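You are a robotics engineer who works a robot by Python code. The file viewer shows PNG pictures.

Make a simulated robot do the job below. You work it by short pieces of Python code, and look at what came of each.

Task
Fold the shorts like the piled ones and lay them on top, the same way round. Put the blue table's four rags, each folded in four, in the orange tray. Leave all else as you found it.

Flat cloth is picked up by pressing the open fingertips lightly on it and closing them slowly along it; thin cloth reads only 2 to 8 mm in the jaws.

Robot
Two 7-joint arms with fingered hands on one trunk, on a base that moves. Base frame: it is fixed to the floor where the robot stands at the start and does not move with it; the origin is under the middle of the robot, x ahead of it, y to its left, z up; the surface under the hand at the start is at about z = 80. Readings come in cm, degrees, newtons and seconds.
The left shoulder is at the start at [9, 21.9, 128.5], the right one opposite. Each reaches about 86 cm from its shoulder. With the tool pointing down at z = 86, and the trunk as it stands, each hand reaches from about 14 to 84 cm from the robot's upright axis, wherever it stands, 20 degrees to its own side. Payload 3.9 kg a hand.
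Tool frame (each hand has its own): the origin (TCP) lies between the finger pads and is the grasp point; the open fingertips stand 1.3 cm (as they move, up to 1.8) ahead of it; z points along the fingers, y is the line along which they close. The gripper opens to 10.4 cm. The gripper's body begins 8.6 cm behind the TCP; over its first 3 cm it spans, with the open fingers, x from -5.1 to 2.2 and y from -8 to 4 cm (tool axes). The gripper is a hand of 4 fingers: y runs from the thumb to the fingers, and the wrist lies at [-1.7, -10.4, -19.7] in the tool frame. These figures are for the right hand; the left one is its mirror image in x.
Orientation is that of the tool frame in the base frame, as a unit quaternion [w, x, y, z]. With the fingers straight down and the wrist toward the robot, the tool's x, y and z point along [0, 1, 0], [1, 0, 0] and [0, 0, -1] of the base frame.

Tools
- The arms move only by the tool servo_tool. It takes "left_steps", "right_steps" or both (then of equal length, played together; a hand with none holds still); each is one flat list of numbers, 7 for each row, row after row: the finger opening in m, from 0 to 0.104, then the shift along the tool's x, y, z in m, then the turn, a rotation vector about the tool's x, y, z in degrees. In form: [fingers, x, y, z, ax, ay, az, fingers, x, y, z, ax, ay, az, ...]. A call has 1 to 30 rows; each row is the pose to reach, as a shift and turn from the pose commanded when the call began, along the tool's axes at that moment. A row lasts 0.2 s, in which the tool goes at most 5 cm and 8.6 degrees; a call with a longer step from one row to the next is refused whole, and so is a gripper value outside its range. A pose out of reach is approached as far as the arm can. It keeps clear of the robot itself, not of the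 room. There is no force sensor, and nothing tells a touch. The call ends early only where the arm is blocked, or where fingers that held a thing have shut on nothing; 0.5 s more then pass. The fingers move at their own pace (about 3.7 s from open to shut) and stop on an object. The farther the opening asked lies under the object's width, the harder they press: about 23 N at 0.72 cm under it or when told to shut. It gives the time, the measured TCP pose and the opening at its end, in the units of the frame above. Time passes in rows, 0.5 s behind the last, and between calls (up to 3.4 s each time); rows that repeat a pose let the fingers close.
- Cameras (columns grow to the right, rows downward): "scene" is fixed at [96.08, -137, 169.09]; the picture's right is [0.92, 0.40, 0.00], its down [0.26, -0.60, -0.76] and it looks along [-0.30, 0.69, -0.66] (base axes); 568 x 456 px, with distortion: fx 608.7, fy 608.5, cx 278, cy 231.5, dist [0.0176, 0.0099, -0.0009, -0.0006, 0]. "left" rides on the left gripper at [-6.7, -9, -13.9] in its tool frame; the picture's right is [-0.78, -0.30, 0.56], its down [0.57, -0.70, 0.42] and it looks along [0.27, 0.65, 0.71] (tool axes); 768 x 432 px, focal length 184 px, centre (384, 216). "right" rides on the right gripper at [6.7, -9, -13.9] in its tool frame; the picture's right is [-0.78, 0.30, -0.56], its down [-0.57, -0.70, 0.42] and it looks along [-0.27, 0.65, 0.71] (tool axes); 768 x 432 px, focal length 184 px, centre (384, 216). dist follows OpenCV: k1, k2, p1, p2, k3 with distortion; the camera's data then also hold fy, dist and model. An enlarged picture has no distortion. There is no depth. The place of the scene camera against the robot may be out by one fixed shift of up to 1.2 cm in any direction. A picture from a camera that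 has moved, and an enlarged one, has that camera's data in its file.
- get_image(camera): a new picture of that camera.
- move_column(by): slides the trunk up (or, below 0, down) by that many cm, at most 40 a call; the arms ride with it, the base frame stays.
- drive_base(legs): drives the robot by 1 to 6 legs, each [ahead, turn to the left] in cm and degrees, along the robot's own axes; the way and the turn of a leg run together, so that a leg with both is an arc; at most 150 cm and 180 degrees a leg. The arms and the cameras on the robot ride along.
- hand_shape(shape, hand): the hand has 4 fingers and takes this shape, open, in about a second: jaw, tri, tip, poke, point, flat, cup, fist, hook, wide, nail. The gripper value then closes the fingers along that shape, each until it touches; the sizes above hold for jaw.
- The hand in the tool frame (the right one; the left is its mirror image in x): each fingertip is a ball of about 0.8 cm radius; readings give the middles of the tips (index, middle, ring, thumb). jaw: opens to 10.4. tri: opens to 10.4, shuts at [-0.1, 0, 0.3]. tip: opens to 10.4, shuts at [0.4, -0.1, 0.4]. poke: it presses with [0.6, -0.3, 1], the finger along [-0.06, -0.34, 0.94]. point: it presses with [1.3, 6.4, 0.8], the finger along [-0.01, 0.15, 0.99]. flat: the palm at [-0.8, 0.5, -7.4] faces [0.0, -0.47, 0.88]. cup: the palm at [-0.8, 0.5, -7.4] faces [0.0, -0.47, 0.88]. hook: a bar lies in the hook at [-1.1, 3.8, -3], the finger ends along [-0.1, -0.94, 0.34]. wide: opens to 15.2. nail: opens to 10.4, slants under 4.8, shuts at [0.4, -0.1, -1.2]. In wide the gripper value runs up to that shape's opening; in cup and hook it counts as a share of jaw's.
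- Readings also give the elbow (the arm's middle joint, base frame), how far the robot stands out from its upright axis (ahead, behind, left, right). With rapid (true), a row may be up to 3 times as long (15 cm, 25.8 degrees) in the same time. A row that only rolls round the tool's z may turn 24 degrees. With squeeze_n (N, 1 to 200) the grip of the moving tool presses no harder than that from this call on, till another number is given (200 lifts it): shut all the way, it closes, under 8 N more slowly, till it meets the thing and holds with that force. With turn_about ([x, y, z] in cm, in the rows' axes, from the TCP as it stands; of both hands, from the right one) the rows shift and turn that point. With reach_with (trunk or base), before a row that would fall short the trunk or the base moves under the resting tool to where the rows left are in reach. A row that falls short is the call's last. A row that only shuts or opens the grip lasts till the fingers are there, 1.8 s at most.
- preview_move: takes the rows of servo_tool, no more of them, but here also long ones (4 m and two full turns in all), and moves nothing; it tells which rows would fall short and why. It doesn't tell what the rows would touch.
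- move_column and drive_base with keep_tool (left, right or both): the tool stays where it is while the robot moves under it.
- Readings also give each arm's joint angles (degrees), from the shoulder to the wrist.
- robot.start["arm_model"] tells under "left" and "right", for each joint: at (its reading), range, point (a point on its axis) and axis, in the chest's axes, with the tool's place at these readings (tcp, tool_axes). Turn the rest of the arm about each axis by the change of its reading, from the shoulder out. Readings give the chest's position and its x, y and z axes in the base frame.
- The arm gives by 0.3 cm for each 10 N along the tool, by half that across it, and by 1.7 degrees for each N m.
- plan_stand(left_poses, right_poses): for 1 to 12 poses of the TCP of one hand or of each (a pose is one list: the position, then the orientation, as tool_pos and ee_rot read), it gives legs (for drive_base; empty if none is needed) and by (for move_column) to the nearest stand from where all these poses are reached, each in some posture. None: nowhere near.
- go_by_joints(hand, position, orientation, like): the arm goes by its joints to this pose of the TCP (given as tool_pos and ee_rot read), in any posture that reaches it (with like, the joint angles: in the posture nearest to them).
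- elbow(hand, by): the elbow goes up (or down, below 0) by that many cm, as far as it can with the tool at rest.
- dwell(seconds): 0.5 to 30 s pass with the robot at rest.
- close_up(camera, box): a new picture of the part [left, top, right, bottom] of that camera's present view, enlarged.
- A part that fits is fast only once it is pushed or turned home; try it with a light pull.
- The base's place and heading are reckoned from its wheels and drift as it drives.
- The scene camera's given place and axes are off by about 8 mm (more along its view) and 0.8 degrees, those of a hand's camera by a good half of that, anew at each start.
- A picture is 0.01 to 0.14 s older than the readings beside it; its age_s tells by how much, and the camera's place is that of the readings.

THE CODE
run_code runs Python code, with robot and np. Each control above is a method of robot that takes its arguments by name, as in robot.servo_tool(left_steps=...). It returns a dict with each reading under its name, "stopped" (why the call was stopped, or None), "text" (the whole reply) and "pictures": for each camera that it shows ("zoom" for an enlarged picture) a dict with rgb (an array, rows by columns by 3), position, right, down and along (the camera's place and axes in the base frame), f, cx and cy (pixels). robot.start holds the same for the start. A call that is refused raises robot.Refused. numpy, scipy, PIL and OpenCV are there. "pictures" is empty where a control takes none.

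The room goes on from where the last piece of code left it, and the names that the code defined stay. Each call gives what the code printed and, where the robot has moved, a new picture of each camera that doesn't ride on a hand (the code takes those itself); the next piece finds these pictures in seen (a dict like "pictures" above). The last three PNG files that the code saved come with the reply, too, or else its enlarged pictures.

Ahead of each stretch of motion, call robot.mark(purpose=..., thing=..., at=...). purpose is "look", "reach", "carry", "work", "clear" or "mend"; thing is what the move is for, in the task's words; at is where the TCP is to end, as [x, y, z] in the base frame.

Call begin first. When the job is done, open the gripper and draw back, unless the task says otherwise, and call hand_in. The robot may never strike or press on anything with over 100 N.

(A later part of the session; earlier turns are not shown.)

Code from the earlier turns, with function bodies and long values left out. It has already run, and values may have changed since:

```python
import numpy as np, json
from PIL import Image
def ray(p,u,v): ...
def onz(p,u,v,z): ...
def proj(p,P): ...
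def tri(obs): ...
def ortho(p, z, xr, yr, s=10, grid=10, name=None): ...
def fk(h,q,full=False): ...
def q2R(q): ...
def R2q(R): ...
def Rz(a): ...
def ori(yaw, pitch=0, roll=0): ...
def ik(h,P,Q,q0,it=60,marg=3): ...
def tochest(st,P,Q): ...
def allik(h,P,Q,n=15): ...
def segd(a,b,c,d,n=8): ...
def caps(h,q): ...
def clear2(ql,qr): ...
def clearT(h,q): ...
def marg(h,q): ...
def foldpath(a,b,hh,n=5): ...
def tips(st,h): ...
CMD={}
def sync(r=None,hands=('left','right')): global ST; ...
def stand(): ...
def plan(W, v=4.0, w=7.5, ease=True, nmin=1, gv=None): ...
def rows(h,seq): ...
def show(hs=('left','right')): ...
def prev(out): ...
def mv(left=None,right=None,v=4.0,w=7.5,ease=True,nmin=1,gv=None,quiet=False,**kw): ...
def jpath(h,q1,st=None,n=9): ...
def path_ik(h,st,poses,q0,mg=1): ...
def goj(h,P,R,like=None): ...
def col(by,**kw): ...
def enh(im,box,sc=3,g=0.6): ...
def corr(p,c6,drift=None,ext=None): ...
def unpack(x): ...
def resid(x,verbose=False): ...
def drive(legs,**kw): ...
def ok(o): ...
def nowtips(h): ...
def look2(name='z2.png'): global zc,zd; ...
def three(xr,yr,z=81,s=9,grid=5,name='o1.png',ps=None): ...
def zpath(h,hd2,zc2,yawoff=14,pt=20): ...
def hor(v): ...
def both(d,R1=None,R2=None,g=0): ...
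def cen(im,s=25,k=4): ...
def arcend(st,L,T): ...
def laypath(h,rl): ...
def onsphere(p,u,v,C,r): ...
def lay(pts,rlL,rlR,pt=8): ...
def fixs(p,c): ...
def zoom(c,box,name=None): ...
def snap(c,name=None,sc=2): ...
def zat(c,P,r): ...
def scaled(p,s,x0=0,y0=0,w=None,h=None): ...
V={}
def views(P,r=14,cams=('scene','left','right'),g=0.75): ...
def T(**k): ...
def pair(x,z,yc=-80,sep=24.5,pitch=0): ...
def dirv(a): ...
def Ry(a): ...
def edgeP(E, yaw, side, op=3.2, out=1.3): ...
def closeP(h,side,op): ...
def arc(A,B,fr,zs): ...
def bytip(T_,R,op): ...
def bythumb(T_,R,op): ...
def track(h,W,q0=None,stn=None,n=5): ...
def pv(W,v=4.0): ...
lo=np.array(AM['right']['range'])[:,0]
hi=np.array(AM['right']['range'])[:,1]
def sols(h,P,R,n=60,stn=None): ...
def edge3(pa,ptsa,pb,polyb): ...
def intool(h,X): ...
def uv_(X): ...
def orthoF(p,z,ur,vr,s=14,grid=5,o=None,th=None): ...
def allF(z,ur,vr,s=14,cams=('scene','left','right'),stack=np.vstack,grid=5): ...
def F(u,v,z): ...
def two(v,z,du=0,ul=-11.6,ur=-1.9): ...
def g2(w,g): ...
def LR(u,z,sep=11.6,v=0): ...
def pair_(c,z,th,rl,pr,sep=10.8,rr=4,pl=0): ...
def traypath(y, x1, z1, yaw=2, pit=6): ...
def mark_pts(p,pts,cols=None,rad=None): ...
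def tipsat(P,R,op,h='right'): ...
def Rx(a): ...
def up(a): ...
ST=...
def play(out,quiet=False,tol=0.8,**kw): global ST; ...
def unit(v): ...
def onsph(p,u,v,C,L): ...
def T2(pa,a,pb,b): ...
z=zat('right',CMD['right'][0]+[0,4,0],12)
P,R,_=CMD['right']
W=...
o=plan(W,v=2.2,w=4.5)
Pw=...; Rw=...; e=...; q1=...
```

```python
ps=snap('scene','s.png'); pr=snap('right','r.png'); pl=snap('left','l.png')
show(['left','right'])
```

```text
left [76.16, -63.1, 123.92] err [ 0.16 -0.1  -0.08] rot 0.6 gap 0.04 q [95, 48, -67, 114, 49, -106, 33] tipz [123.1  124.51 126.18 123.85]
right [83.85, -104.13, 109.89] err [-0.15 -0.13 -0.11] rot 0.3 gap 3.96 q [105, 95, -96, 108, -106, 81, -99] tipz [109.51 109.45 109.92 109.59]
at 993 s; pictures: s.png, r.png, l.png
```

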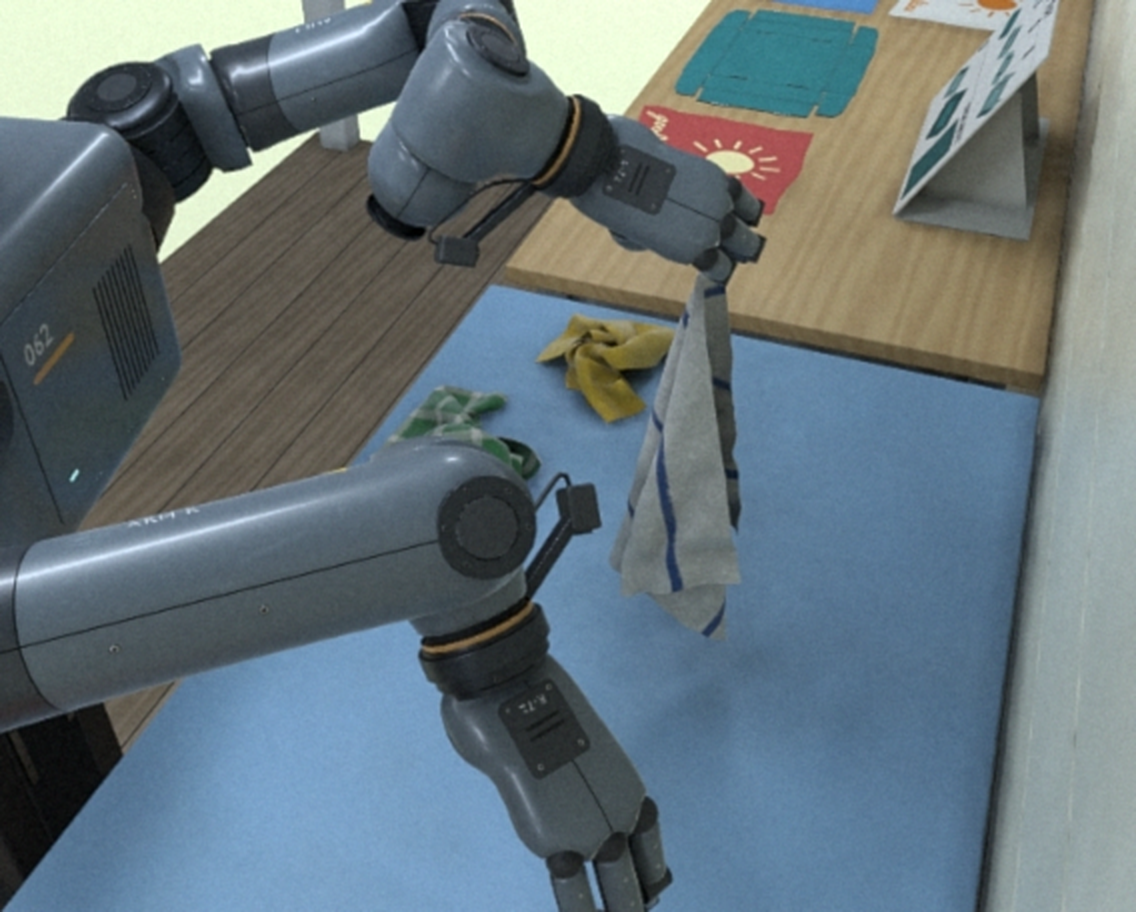

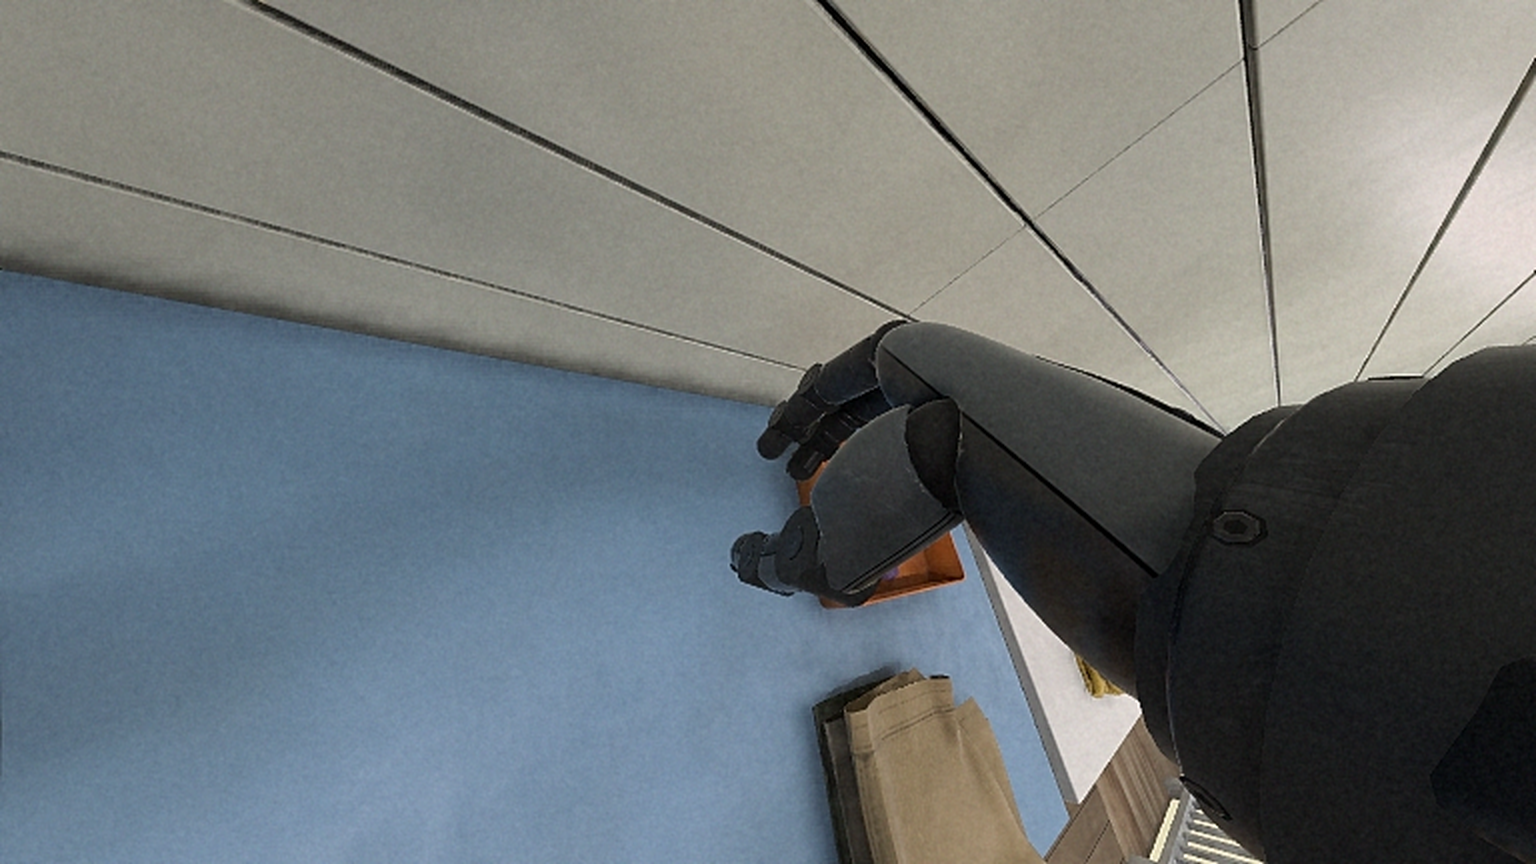

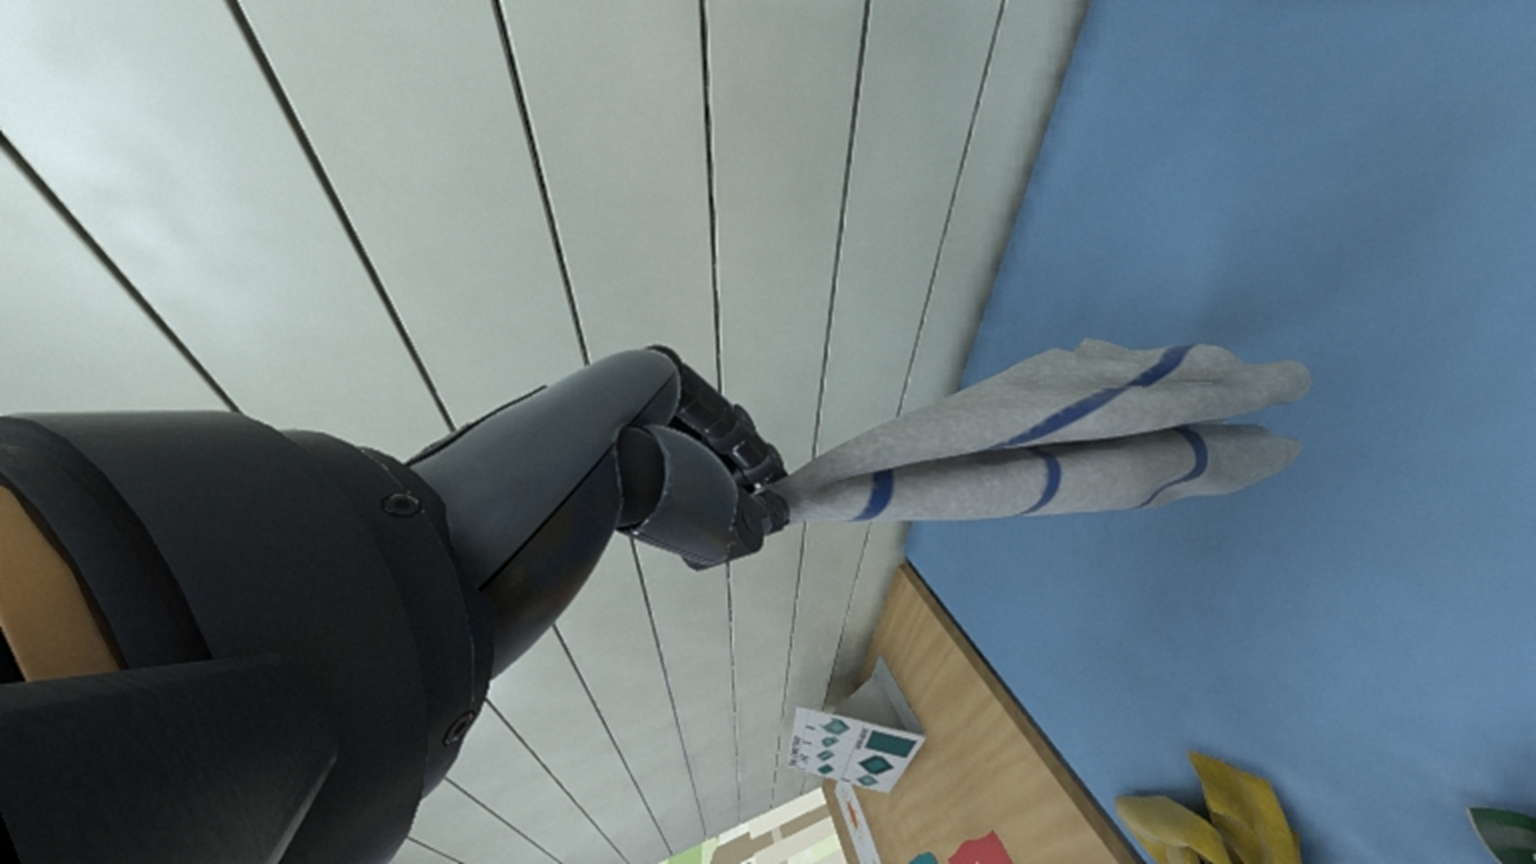

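```python
st=stand(); q0=np.array(ST['right_joint angles']); print(lo,hi)
def path_pts(h,q0,q1,n=15):
    out=[]
    for t in np.linspace(0,1,n):
        P,Q,pts,_=fk(h,q0+(q1-q0)*t,True)
        f=lambda p:Rz(st[2])@p+np.array([st[0],st[1],st[3]])
        out.append([f(P),f(pts[3]),f(pts[5])])
    return np.array(out)
res=[]
for P,R_ in [((82,-100,104),(10,0,60)),((80,-108,104),(10,5,60)),((78,-115,104),(5,0,55)),((82,-95,102),(20,10,66))]:
    for q in sols('right',P,ori(*R_),n=50):
        if q[5]<0:
            pp=path_pts('right',q0,q)
            print(P,R_,q.round().astype(int),'ymax %.0f xmax %.0f z %.0f..%.0f'%(pp[:,0,1].max(),pp[:,0,0].max(),pp[:,0,2].min(),pp[:,0,2].max()),'elbow z min %.0f'%pp[:,1,2].min(),'wrist ymax %.0f'%pp[:,2,1].max())
Pl,Ql,ptsl,_=fk('left',np.array(ST['left_joint angles']),True)
print([ (Rz(st[2])@p+np.array([st[0],st[1],st[3]])).round(0) for p in ptsl])
```

```text
[ -66.  -23. -147.    2. -164. -115. -172.] [170. 147. 147. 144. 164. 115. 172.]
(82, -100, 104) (10, 0, 60) [ 106    5  128  100  -44 -111  -52] ymax -68 xmax 86 z 104..178 elbow z min 128 wrist ymax -89
(82, -100, 104) (10, 0, 60) [ 15  10  35 118  63 -96  28] ymax -65 xmax 95 z 104..152 elbow z min 94 wrist ymax -87
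(82, -100, 104) (10, 0, 60) [117  20 143  97 -63 -97 -62] ymax -72 xmax 85 z 104..177 elbow z min 133 wrist ymax -92
(82, -100, 104) (10, 0, 60) [  4  28  25 118  77 -79  34] ymax -67 xmax 95 z 104..142 elbow z min 96 wrist ymax -89
(82, -100, 104) (10, 0, 60) [ -6  54  16 117  95 -55  35] ymax -73 xmax 95 z 104..134 elbow z min 104 wrist ymax -94
(82, -100, 104) (10, 0, 60) [-12  82   9 115 124 -33  24] ymax -79 xmax 95 z 104..130 elbow z min 117 wrist ymax -99
(82, -100, 104) (10, 0, 60) [-12  92   5 113 141 -28  13] ymax -82 xmax 97 z 104..130 elbow z min 121 wrist ymax -100
(82, -100, 104) (10, 0, 60) [ -43  130   14   96 -139  -37  -45] ymax -100 xmax 94 z 104..110 elbow z min 129 wrist ymax -100
(80, -108, 104) (10, 5, 60) [  9  18  43 115  77 -96  21] ymax -67 xmax 97 z 104..152 elbow z min 94 wrist ymax -89
(80, -108, 104) (10, 5, 60) [ 110   28  137   94  -62 -108  -68] ymax -73 xmax 86 z 104..179 elbow z min 132 wrist ymax -92
(80, -108, 104) (10, 5, 60) [ -1  30  37 115  88 -82  23] ymax -69 xmax 98 z 104..145 elbow z min 96 wrist ymax -91
(80, -108, 104) (10, 5, 60) [-10  44  31 114 100 -68  22] ymax -72 xmax 98 z 104..139 elbow z min 101 wrist ymax -93
(80, -108, 104) (10, 5, 60) [-21  63  27 112 119 -51  15] ymax -76 xmax 98 z 104..133 elbow z min 109 wrist ymax -97
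(80, -108, 104) (10, 5, 60) [-31  82  26 108 144 -40   0] ymax -80 xmax 99 z 102..131 elbow z min 117 wrist ymax -99
(80, -108, 104) (10, 5, 60) [  36  115  -62  102 -161  -41  -40] ymax -104 xmax 95 z 104..110 elbow z min 129 wrist ymax -100
(80, -108, 104) (10, 5, 60) [ -14  119  -17   97 -148  -45  -48] ymax -104 xmax 94 z 104..110 elbow z min 129 wrist ymax -100
(78, -115, 104) (5, 0, 55) [  1  28  47 114  82 -95  24] ymax -69 xmax 98 z 104..151 elbow z min 96 wrist ymax -91
(78, -115, 104) (5, 0, 55) [ 106   31  129   93  -63 -110  -66] ymax -73 xmax 86 z 104..180 elbow z min 131 wrist ymax -92
(78, -115, 104) (5, 0, 55) [114  40 136  92 -76 -99 -70] ymax -75 xmax 86 z 104..179 elbow z min 133 wrist ymax -94
(78, -115, 104) (5, 0, 55) [-16  46  40 114  99 -74  24] ymax -73 xmax 98 z 104..140 elbow z min 102 wrist ymax -94
(78, -115, 104) (5, 0, 55) [-27  59  38 112 111 -61  20] ymax -76 xmax 98 z 104..135 elbow z min 108 wrist ymax -96
(78, -115, 104) (5, 0, 55) [-42  75  40 109 132 -47  10] ymax -80 xmax 98 z 102..131 elbow z min 116 wrist ymax -99
(78, -115, 104) (5, 0, 55) [  29  123  -61  101 -161  -44  -38] ymax -104 xmax 94 z 104..110 elbow z min 130 wrist ymax -100
(78, -115, 104) (5, 0, 55) [ 117  133 -131  108  152  -43   -7] ymax -90 xmax 98 z 103..135 elbow z min 125 wrist ymax -100
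(78, -115, 104) (5, 0, 55) [ -21  136  -29   94 -130  -56  -55] ymax -104 xmax 92 z 104..110 elbow z min 130 wrist ymax -100
(82, -95, 102) (20, 10, 66) [ 107   13  143   91  -48 -110  -65] ymax -71 xmax 86 z 102..180 elbow z min 129 wrist ymax -91
(82, -95, 102) (20, 10, 66) [ 11  14  27 110  80 -84  16] ymax -65 xmax 97 z 102..146 elbow z min 94 wrist ymax -87
(82, -95, 102) (20, 10, 66) [  3  35  15 110  97 -65  16] ymax -69 xmax 97 z 102..137 elbow z min 98 wrist ymax -91
(82, -95, 102) (20, 10, 66) [  2  72  -5 106 137 -38  -1] ymax -77 xmax 99 z 101..131 elbow z min 111 wrist ymax -98
(82, -95, 102) (20, 10, 66) [  92   91 -121   93 -144  -44  -58] ymax -94 xmax 94 z 102..110 elbow z min 129 wrist ymax -100
(82, -95, 102) (20, 10, 66) [  61   95  -82   97 -160  -39  -47] ymax -94 xmax 95 z 102..110 elbow z min 126 wrist ymax -100
[array([ 25., -69., 121.]), array([ 25., -63., 123.]), array([ 31., -57., 125.]), array([ 47., -45., 130.]), array([ 53., -54., 131.]), array([ 64., -75., 138.]), array([ 67., -72., 135.])]
at 993 s; pictures: none, as the robot has not moved
```

```python
track('left',[((76,-61,124),ori(-58,0,45))])
def segd(P,A,B):
    t=np.clip((P-A)@(B-A)/((B-A)@(B-A)),0,1); return np.linalg.norm(P-A-t*(B-A))
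Lw=np.array([76,-61,124])+ori(-58,0,45)@np.array([1.7,-10.4,-19.7]); print(Lw)
for P,R_ in [((84,-88,102),(30,5,66)),((84,-92,102),(25,5,66))]:
    for q in sols('right',P,ori(*R_),n=70):
        if q[5]<0 and q[4]>0 and q[0]<60:
            pp=path_pts('right',q0,q,25)
            d1=min(segd(p,Lw,np.array([76,-61,124.])) for p in pp[:,0]); d2=min(segd(p,np.array([76,-61,124.]),np.array([76,-61,82.])) for p in pp[:,0])
            print(P,R_,q.round().astype(int),'ymax %.0f xmax %.0f z %.0f..%.0f'%(pp[:,0,1].max(),pp[:,0,0].max(),pp[:,0,2].min(),pp[:,0,2].max()),'d hand %.0f rag %.0f'%(d1,d2))
```

```text
left [ 76. -61. 124.] [ 89  79 -62 127  73 -55  -8] 0.0
[ 59.69494958 -58.92507089 139.13208512]
(84, -88, 102) (30, 5, 66) [ 26   6  27  99  70 -96  15] ymax -64 xmax 100 z 102..152 d hand 6 rag 8
(84, -88, 102) (30, 5, 66) [ 19  23  13  99  86 -80  18] ymax -67 xmax 100 z 102..143 d hand 8 rag 8
(84, -88, 102) (30, 5, 66) [ 17  37   4  99  98 -68  18] ymax -70 xmax 100 z 102..138 d hand 10 rag 10
(84, -88, 102) (30, 5, 66) [ 19  53  -9  98 115 -55  13] ymax -73 xmax 101 z 102..134 d hand 13 rag 13
(84, -88, 102) (30, 5, 66) [ 23  63 -18  97 127 -48   8] ymax -76 xmax 102 z 101..133 d hand 15 rag 15
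(84, -88, 102) (30, 5, 66) [ 29  70 -29  96 140 -44   1] ymax -77 xmax 102 z 101..133 d hand 17 rag 17
(84, -92, 102) (25, 5, 66) [ 19  14  25 102  76 -90  18] ymax -65 xmax 100 z 102..149 d hand 6 rag 8
(84, -92, 102) (25, 5, 66) [ 12  36  10 102  95 -70  19] ymax -69 xmax 100 z 102..139 d hand 10 rag 10
(84, -92, 102) (25, 5, 66) [ 13  60  -6 101 120 -50  12] ymax -75 xmax 101 z 102..133 d hand 14 rag 14
(84, -92, 102) (25, 5, 66) [ 19  73 -20  99 139 -42   2] ymax -78 xmax 102 z 101..132 d hand 18 rag 18
at 993 s; pictures: none, as the robot has not moved
```

```python
for P,R_ in [((76,-92,102),(15,5,60)),((78,-90,102),(25,0,62)),((74,-98,103),(20,0,60)),((78,-95,100),(30,0,66))]:
    for q in sols('right',P,ori(*R_),n=70):
        if q[5]<0 and q[4]>0 and q[0]<60 and q[1]>45:
            pp=path_pts('right',q0,q,25)
            d1=min(segd(p,Lw,np.array([76,-61,124.])) for p in pp[:,0]); d2=min(segd(p,np.array([76,-61,124.]),np.array([76,-61,82.])) for p in pp[:,0])
            print(P,R_,q.round().astype(int),'ymax %.0f xmax %.0f z %.0f..%.0f'%(pp[:,0,1].max(),pp[:,0,0].max(),pp[:,0,2].min(),pp[:,0,2].max()),'d hand %.0f rag %.0f'%(d1,d2))
```

```text
(76, -92, 102) (15, 5, 60) [-13  64   5 130  94 -34  37] ymax -74 xmax 86 z 102..125 d hand 13 rag 13
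(76, -92, 102) (15, 5, 60) [-13  79   1 130 107 -22  32] ymax -77 xmax 86 z 102..124 d hand 16 rag 16
(76, -92, 102) (15, 5, 60) [ -5  96  -8 126 149 -13   2] ymax -81 xmax 91 z 102..128 d hand 20 rag 20
(78, -90, 102) (25, 0, 62) [  3  57   0 118 103 -51  29] ymax -73 xmax 93 z 102..130 d hand 12 rag 12
(78, -90, 102) (25, 0, 62) [  6  74 -10 117 120 -38  22] ymax -76 xmax 94 z 102..129 d hand 16 rag 16
(78, -90, 102) (25, 0, 62) [ 13  84 -20 116 135 -32  13] ymax -79 xmax 95 z 102..129 d hand 18 rag 18
(78, -90, 102) (25, 0, 62) [ 34  93 -45 113 158 -28  -4] ymax -80 xmax 97 z 101..130 d hand 20 rag 20
(74, -98, 103) (20, 0, 60) [-16  55  20 126 105 -57  28] ymax -73 xmax 91 z 103..131 d hand 12 rag 12
(74, -98, 103) (20, 0, 60) [-22  71  19 125 119 -44  21] ymax -76 xmax 92 z 103..129 d hand 15 rag 15
(74, -98, 103) (20, 0, 60) [-30  91  20 121 147 -33   3] ymax -81 xmax 94 z 102..129 d hand 20 rag 20
(78, -95, 100) (30, 0, 66) [  2  66  -2 106 127 -55   9] ymax -76 xmax 99 z 99..131 d hand 16 rag 16
(78, -95, 100) (30, 0, 66) [  6  75 -10 105 140 -49   2] ymax -78 xmax 100 z 98..130 d hand 18 rag 18
at 993 s; pictures: none, as the robot has not moved
```

```python
robot.mark(purpose='carry',thing='white rag',at=[76,-61,124])
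mv(left=[((76,-61,124),ori(-58,0,45),0)],w=5.5)
robot.mark(purpose='reach',thing='white rag',at=[76,-92,102])
goj('right',(76,-92,102),ori(15,5,60),like=[-13,80,0,130,108,-21,31])
views((76,-63,98),r=14)
```

```text
left [76.11, -61.06, 123.92] err [ 0.11 -0.06 -0.08] rot 0.3 gap 0.04 q [79, 74, -50, 126, 70, -61, -10] tipz [123.11 124.45 126.05 123.84]
right [76.03, -91.94, 101.97] err [0. 0. 0.] rot 0.0 gap 4.0 q [-14, 78, 2, 130, 105, -22, 33] tipz [102.77 101.08  99.54 101.6 ]
at 1000 s; pictures: scene, vs.png, vl.png, vr.png
```

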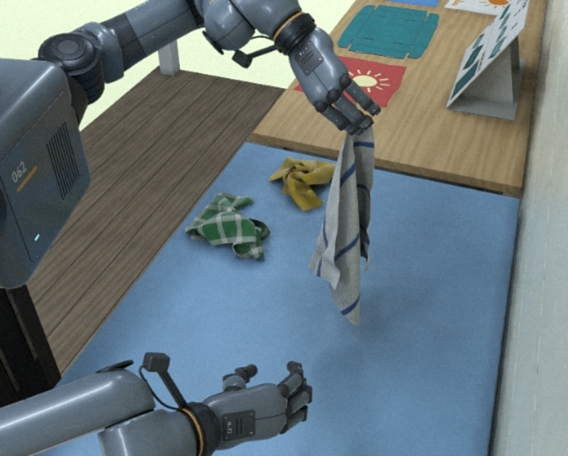

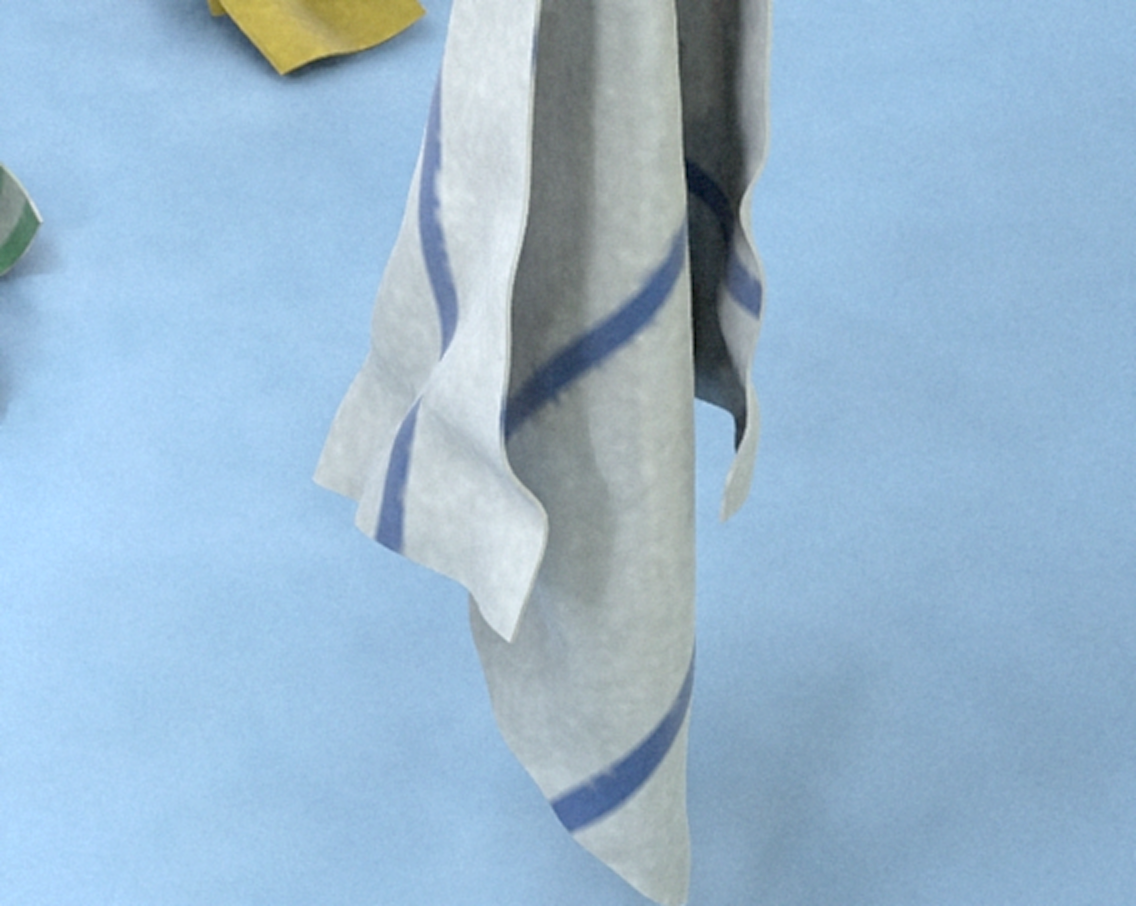

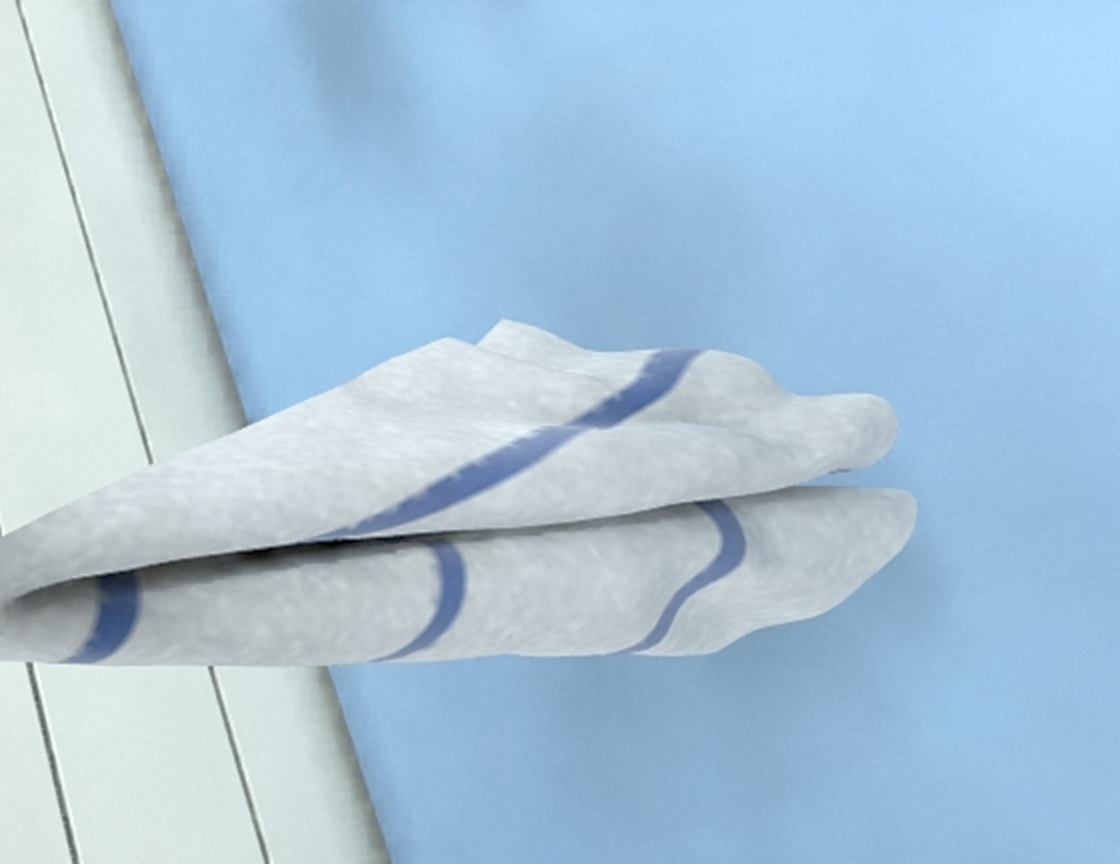

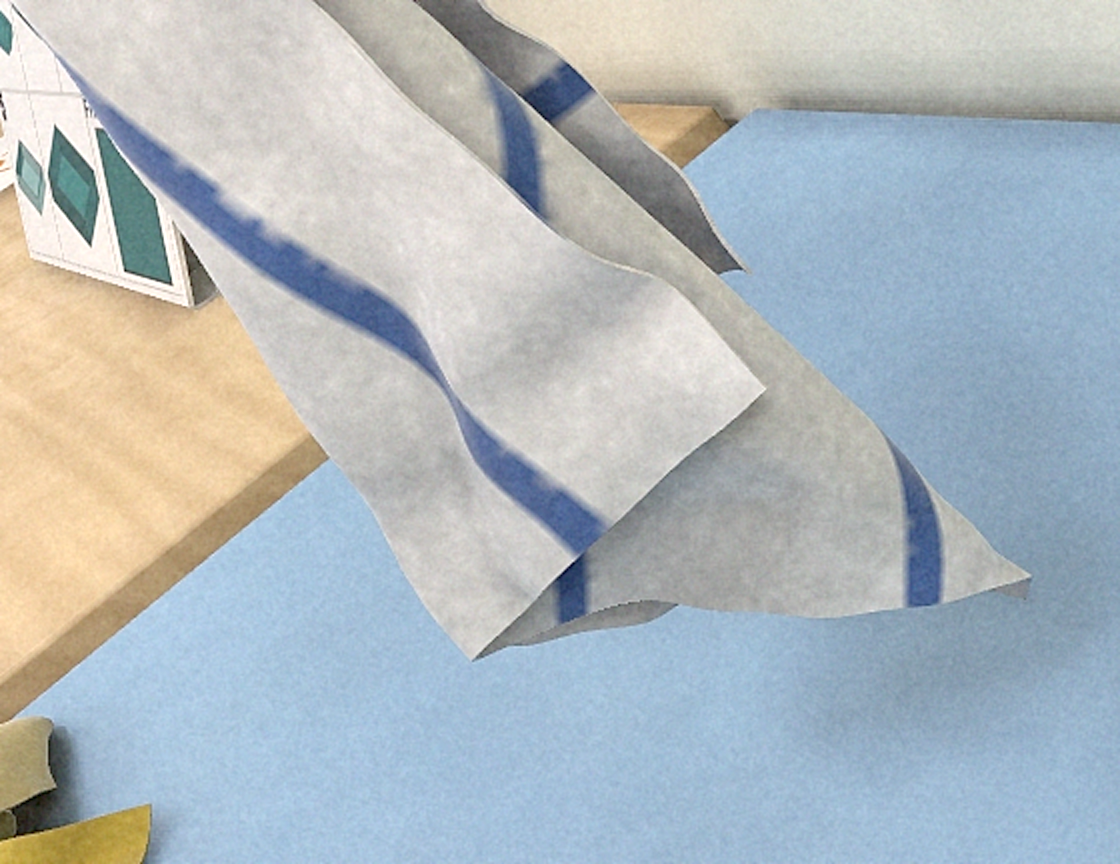

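```python
C=T(s=(510,641),r=(766,389))
S1=T(s=(390,546),r=(594,540))
K=T(s=(316,482),r=(473,659))
for X,e in edge3(V['s'],[(528,590),(547,530),(535,495),(507,450),(513,300),(527,200)],V['r'],[(766,389),(720,335),(685,292),(650,274),(610,263),(565,238),(500,180),(440,128),(380,70),(315,0)]): print('long',X.round(1),round(e,2))
for X,e in edge3(V['s'],[(485,614),(465,585),(430,565)],V['r'],[(766,389),(680,462),(594,540),(473,659)]): print('short',X.round(1),round(e,2))
print(T(s=(722,521),r=(748,272)), T(s=(686,915),r=(1031,577)))
```

```text
[ 77.3 -69.3  97. ] [0.1 0.1]
[ 73.2 -66.1  95.5] [0.12 0.12]
[ 70.2 -63.   93.8] [0.09 0.09]
long [ 77.4 -68.8  98.4] 0.01
long [ 77.5 -68.   99.6] 0.0
long [ 77.1 -67.9 100.3] 0.01
long [ 76.5 -68.2 101.8] 0.01
long [ 76.1 -67.5 105.5] 0.01
long [ 76.1 -66.8 107.7] 0.06
short [ 76.2 -67.9  96.3] 0.0
short [ 75.3 -66.7  95.7] 0.0
short [ 74.2 -66.1  95.4] 0.0
[ 80.4 -63.2  96.6] [0.02 0.02]
[ 81.  -64.6  84.5] [0.08 0.08]
[ 80.35097685 -63.18269912  96.59904712] [ 80.95311546 -64.57842253  84.53922121]
at 1000 s; pictures: none, as the robot has not moved
```

```python
for X,e in edge3(V['s'],[(680,255),(655,290),(620,322),(580,355)],V['r'],[(490,72),(510,110),(520,160),(530,200),(545,300),(572,570)]): print('stripe',X.round(1),round(e,2))
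for X,e in edge3(V['s'],[(688,700),(660,745),(620,782),(565,815)],V['r'],[(890,440),(915,490),(925,550),(923,603)]): print('stripe2',X.round(1),round(e,2))
Pp=np.array([76.4,-67.1,98.0]); Rr=ori(42,0,70)
P=Pp-Rr@np.array([0,0,0.3])
tp=tipsat(P,Rr,3.0); print(tp.round(1))
Image.fromarray(mark_pts(V['s'],list(tp)+[Pp],rad=[.8]*4+[.1])).save('a.png'); Image.fromarray(mark_pts(V['r'],list(tp)+[Pp],rad=[.8]*4+[.1])).save('b.png')
track('right',[(P-Rr[:,2]*7,Rr),(P,Rr)])
```

```text
stripe [ 78.6 -63.  104. ] 0.07
stripe [ 78.4 -64.  103.8] 0.0
stripe [ 78.  -65.2 103.7] 0.0
stripe [ 77.4 -66.3 103.4] 0.0
stripe2 [ 80.3 -63.7  90.8] 0.2
stripe2 [ 79.9 -64.9  90.5] 0.0
stripe2 [ 79.3 -65.9  89.9] 0.0
stripe2 [ 78.4 -67.3  89.7] 0.0
[[ 77.9 -65.3  98.8]
 [ 78.3 -65.8  96.9]
 [ 79.  -66.6  95.1]
 [ 74.7 -68.6  98. ]]
right [ 81. -72. 100.] [ 35  35 -22  88 105 -59  19] 0.0
right [ 77. -67.  98.] [ 29  27 -23  94  93 -56  24] 0.0
at 1000 s; pictures: a.png, b.png
```

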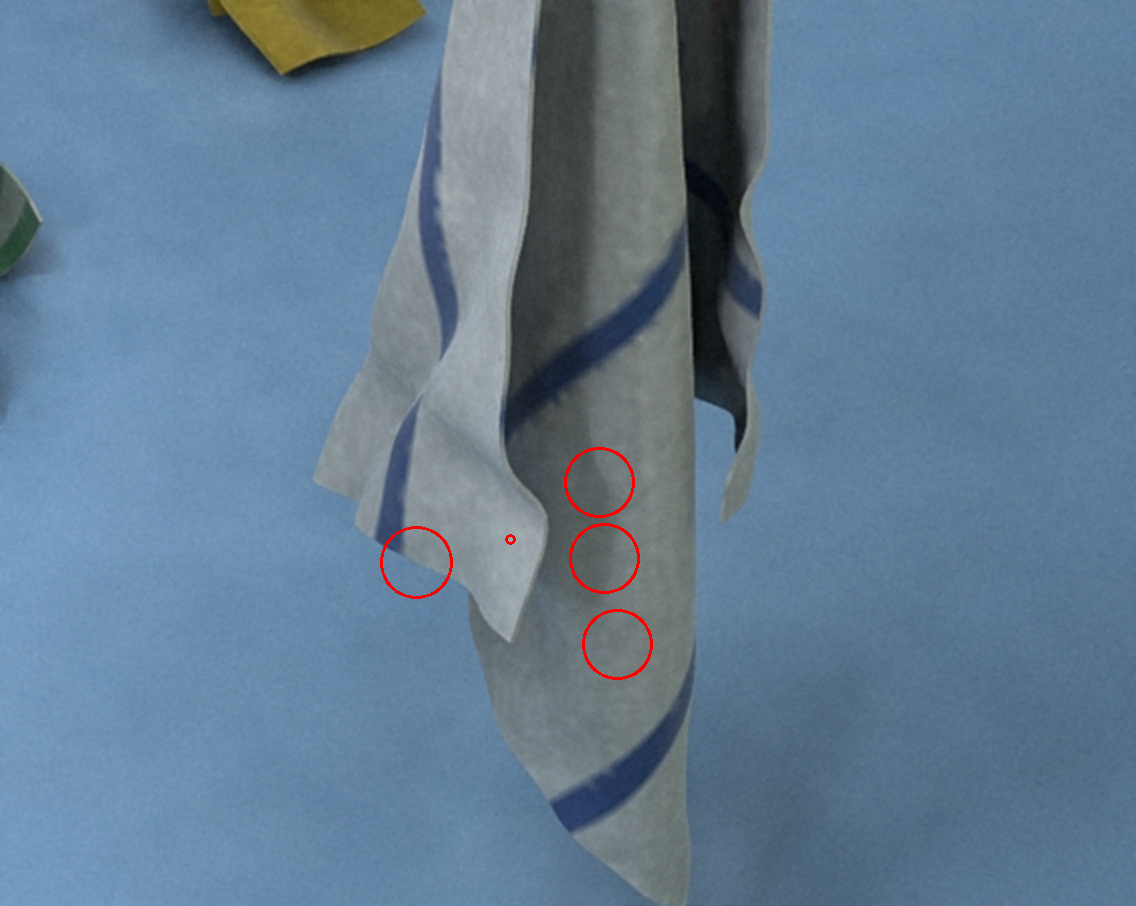

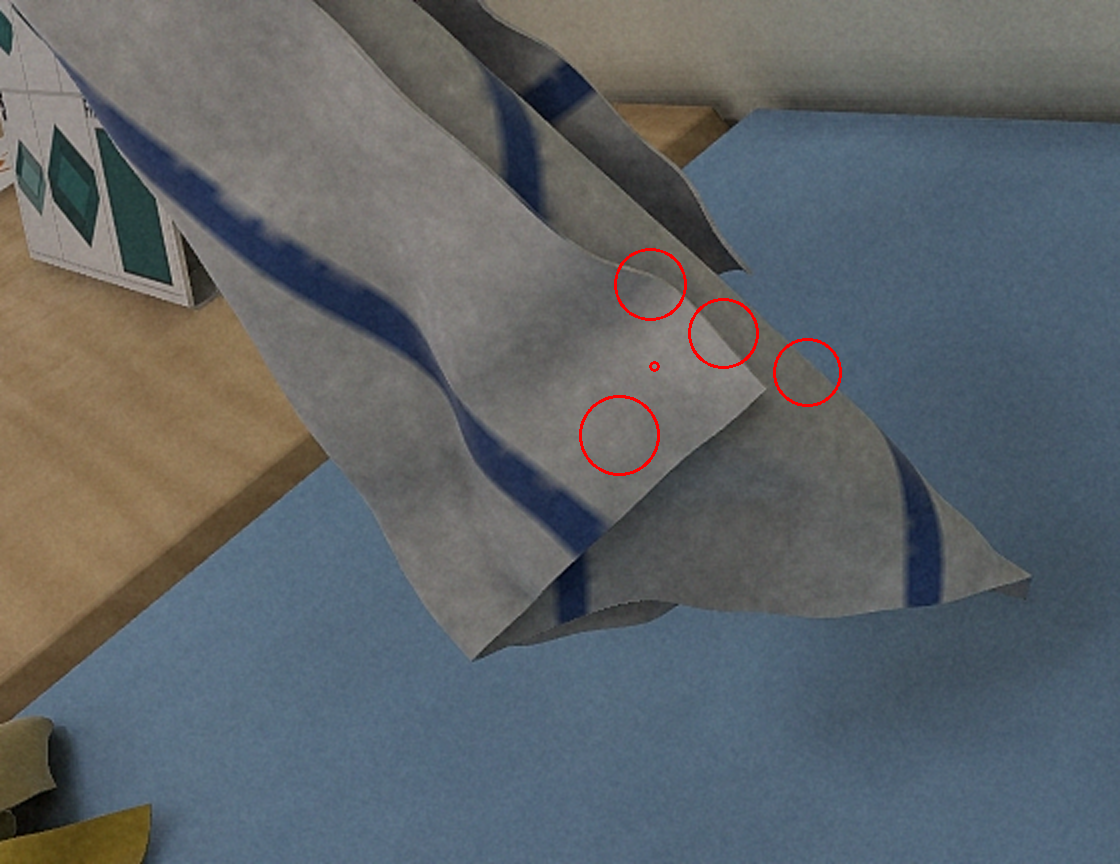

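```python
low=[(473,659),(520,640),(570,620),(620,606),(660,602),(720,610),(830,617),(908,607),(940,603),(1031,577)]
A=np.array([76,-61,124.])
for X,e in edge3(V['s'],[(470,600),(478,650),(495,715),(520,762),(552,803),(571,832),(620,867),(670,903)],V['r'],low):
    t=(124-98)/(124-X[2]); print('low',X.round(1),round(e,2),'at z98',(A+(X-A)*t).round(1))
print(V['r']['position'],V['s']['position'])
```

```text
low [ 74.1 -62.4  90.8] 0.0 at z98 [ 74.5 -62.1  98. ]
low [ 74.7 -63.4  90.2] 0.01 at z98 [ 75.  -62.8  98. ]
low [ 75.6 -64.5  89.3] 0.02 at z98 [ 75.7 -63.7  98. ]
low [ 76.5 -65.   88.5] 0.0 at z98 [ 76.4 -63.9  98. ]
low [ 77.5 -65.2  87.7] 0.0 at z98 [ 77. -64.  98.]
low [ 78.1 -65.5  87.2] 0.0 at z98 [ 77.5 -64.2  98. ]
low [ 79.3 -65.1  86.1] 0.0 at z98 [ 78.3 -63.8  98. ]
low [ 80.6 -64.8  85. ] 0.0 at z98 [ 79.1 -63.6  98. ]
[  68.73568712 -102.48620514  113.29894987] [  96.82085356 -137.3633118   169.26362802]
at 1000 s; pictures: none, as the robot has not moved
```

```python
T(s=(552,803),r=(908,607)); T(s=(571,832),r=(940,603)); T(s=(694,650),r=(885,432))
for u,v in [(552,803),(571,832),(694,650),(620,322),(510,641)]:
    o_,d_=ray(V['s'],u,v); print([proj(V['r'],o_+d_*t).round(0).tolist() for t in (98,102,106,110,114)])
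views((78,-65,93),r=12,cams=('scene','right'))
```

```text
[ 77.5 -65.4  87.7] [0.12 0.12]
[ 78.2 -65.7  87.2] [0.1 0.1]
[ 80.2 -62.8  90.9] [0.67 0.67]
[[949.0, 341.0], [931.0, 440.0], [914.0, 525.0], [900.0, 598.0], [888.0, 662.0]]
[[986.0, 338.0], [966.0, 436.0], [949.0, 521.0], [934.0, 593.0], [921.0, 657.0]]
[[871.0, 173.0], [856.0, 274.0], [843.0, 360.0], [832.0, 435.0], [822.0, 501.0]]
[[510.0, 71.0], [509.0, 182.0], [508.0, 276.0], [508.0, 358.0], [507.0, 429.0]]
[[766.0, 304.0], [754.0, 407.0], [744.0, 495.0], [736.0, 571.0], [728.0, 638.0]]
at 1000 s; pictures: vs.png, vr.png
```

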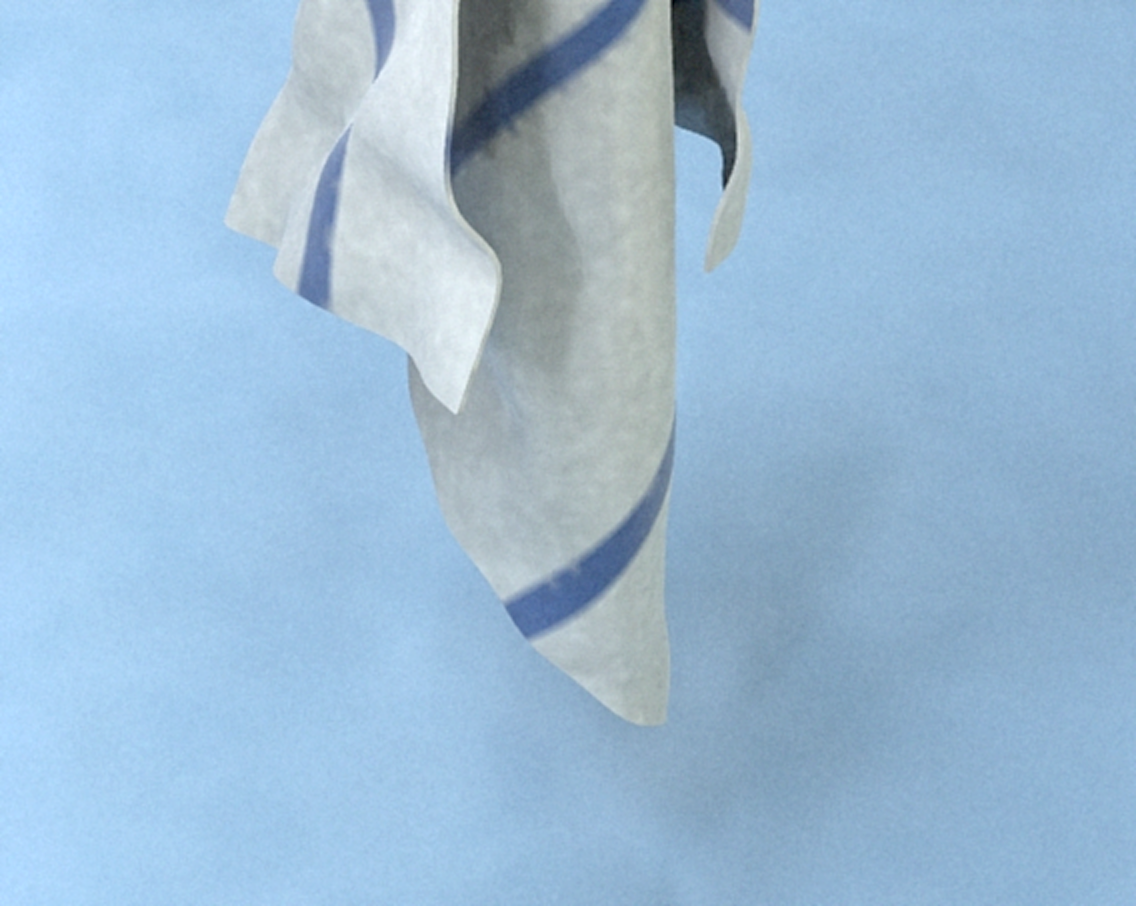

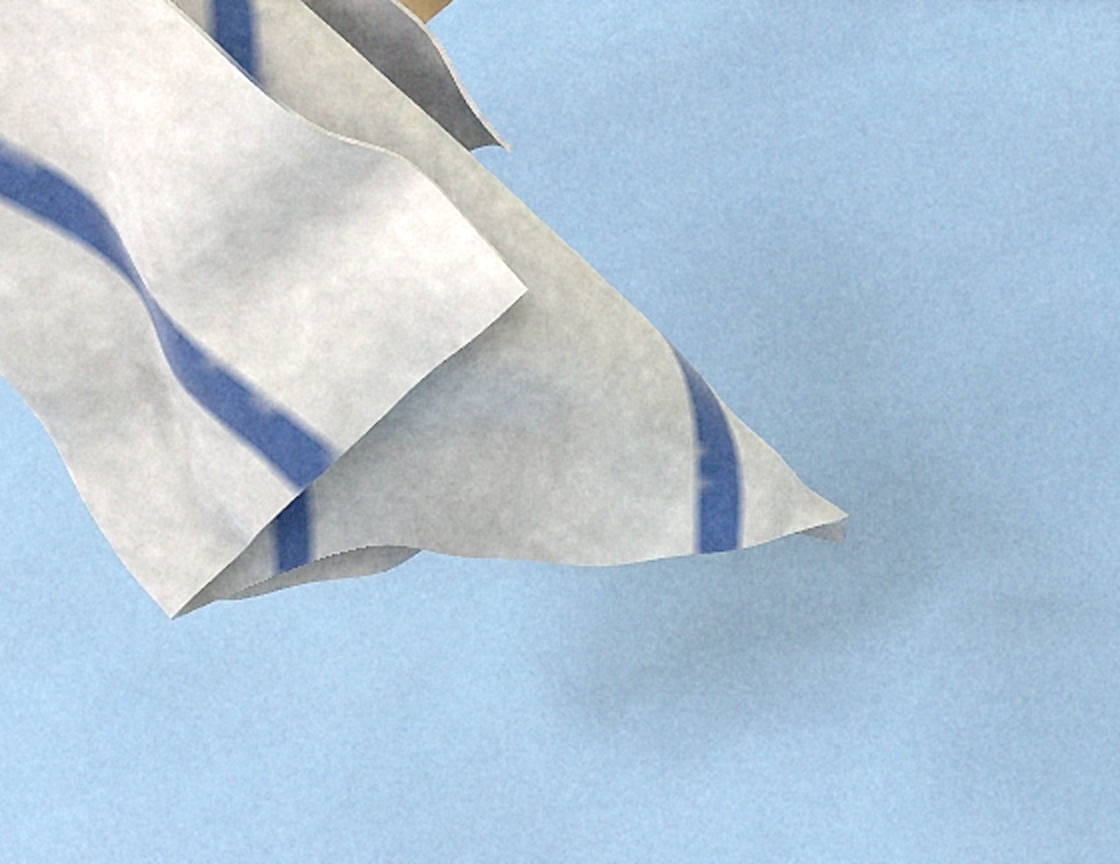

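```python
Rr=ori(40,0,70); Pp=np.array([76.35,-67.15,98.0])
P=Pp-Rr@np.array([0,0.3,0.3])
robot.mark(purpose='reach',thing='white rag',at=list(P))
mv(right=[(P-Rr[:,2]*11+np.array([0,-2,0]),ori(33,2,67),3.2),(P-Rr[:,2]*4.5,Rr,3.2)],v=3.5)
views(Pp,r=6,cams=('scene','right'))
tp=tipsat(P,Rr,3.2)
Image.fromarray(mark_pts(V['s'],list(tp)+[Pp]+list(tips(ST,'right')),rad=[.8]*4+[.1]+[.8]*4,cols=[(255,0,0)]*5+[(0,255,0)]*4)).save('vs.png'); Image.fromarray(mark_pts(V['r'],list(tp)+[Pp]+list(tips(ST,'right')),rad=[.8]*4+[.1]+[.8]*4,cols=[(255,0,0)]*5+[(0,255,0)]*4)).save('vr.png')
```

```text
right [78.87, -70.77, 99.62] err [-0.15  0.03 -0.02] rot 0.2 gap 3.28 q [35, 42, -31, 95, 109, -47, 21] tipz [100.28  98.44  96.55  99.55]
at 1002 s; pictures: scene, vs.png, vr.png
```

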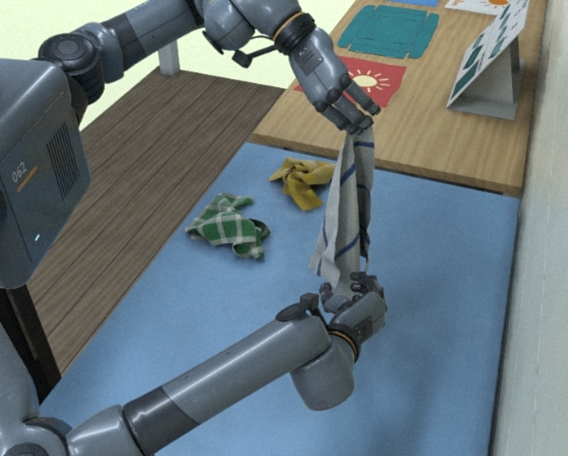

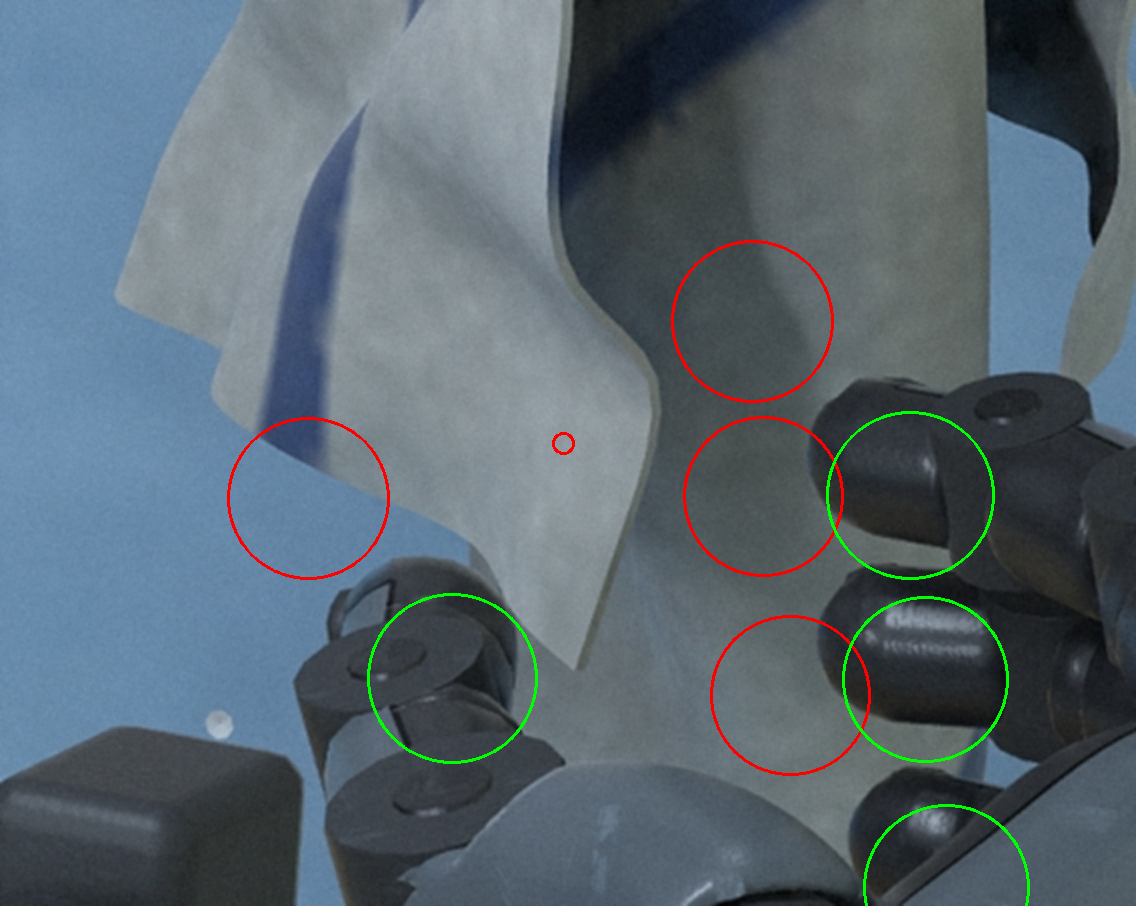

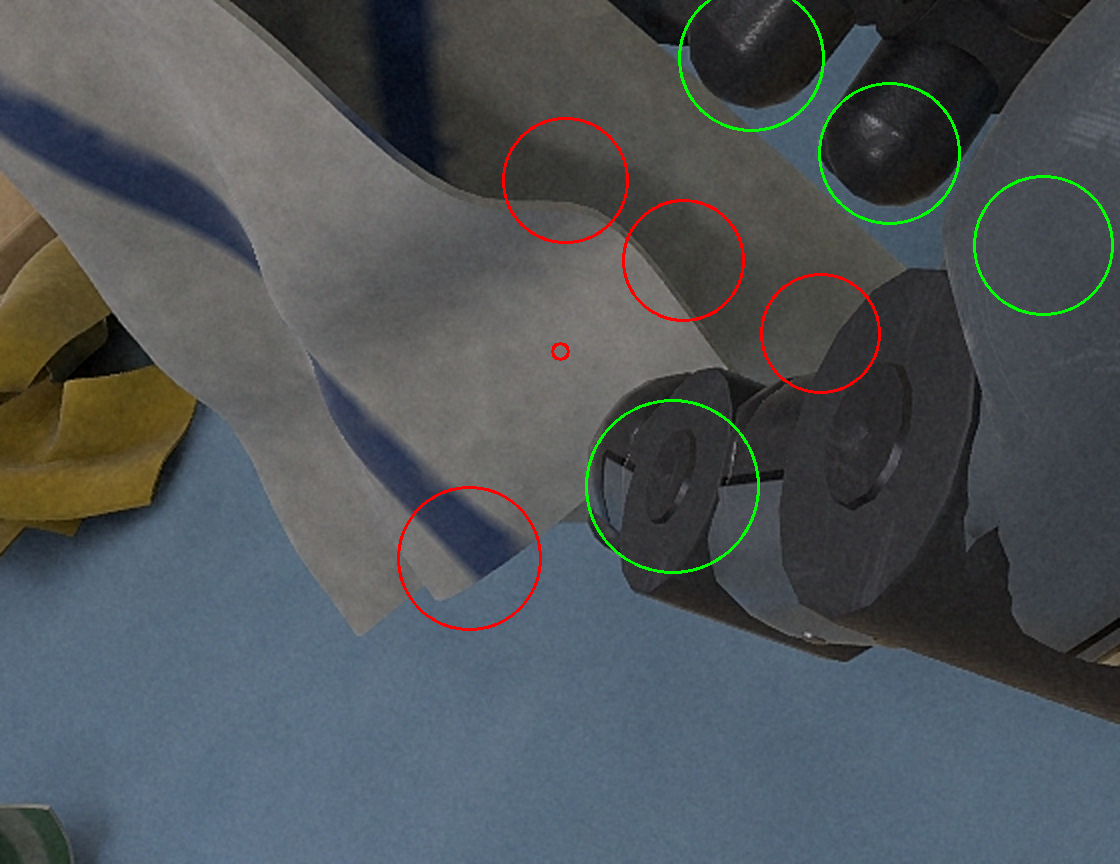

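```python
mv(right=[(P+Rr[:,1]*0.15,Rr,3.2)],v=1.5,quiet=True)
robot.mark(purpose='work',thing='white rag',at=list(P))
mv(right=[(P+Rr[:,1]*0.2,Rr,0),(None,None,0)],v=0.25,gv=0.5,ease=False)
views(Pp,r=7,cams=('scene','right'))
```

```text
right [76.36, -67.51, 98.08] err [-0.09 -0.08 -0.02] rot 0.3 gap 0.24 q [34, 40, -36, 97, 104, -42, 25] tipz [98.58 96.93 95.33 97.97]
at 1009 s; pictures: scene, vs.png, vr.png
```

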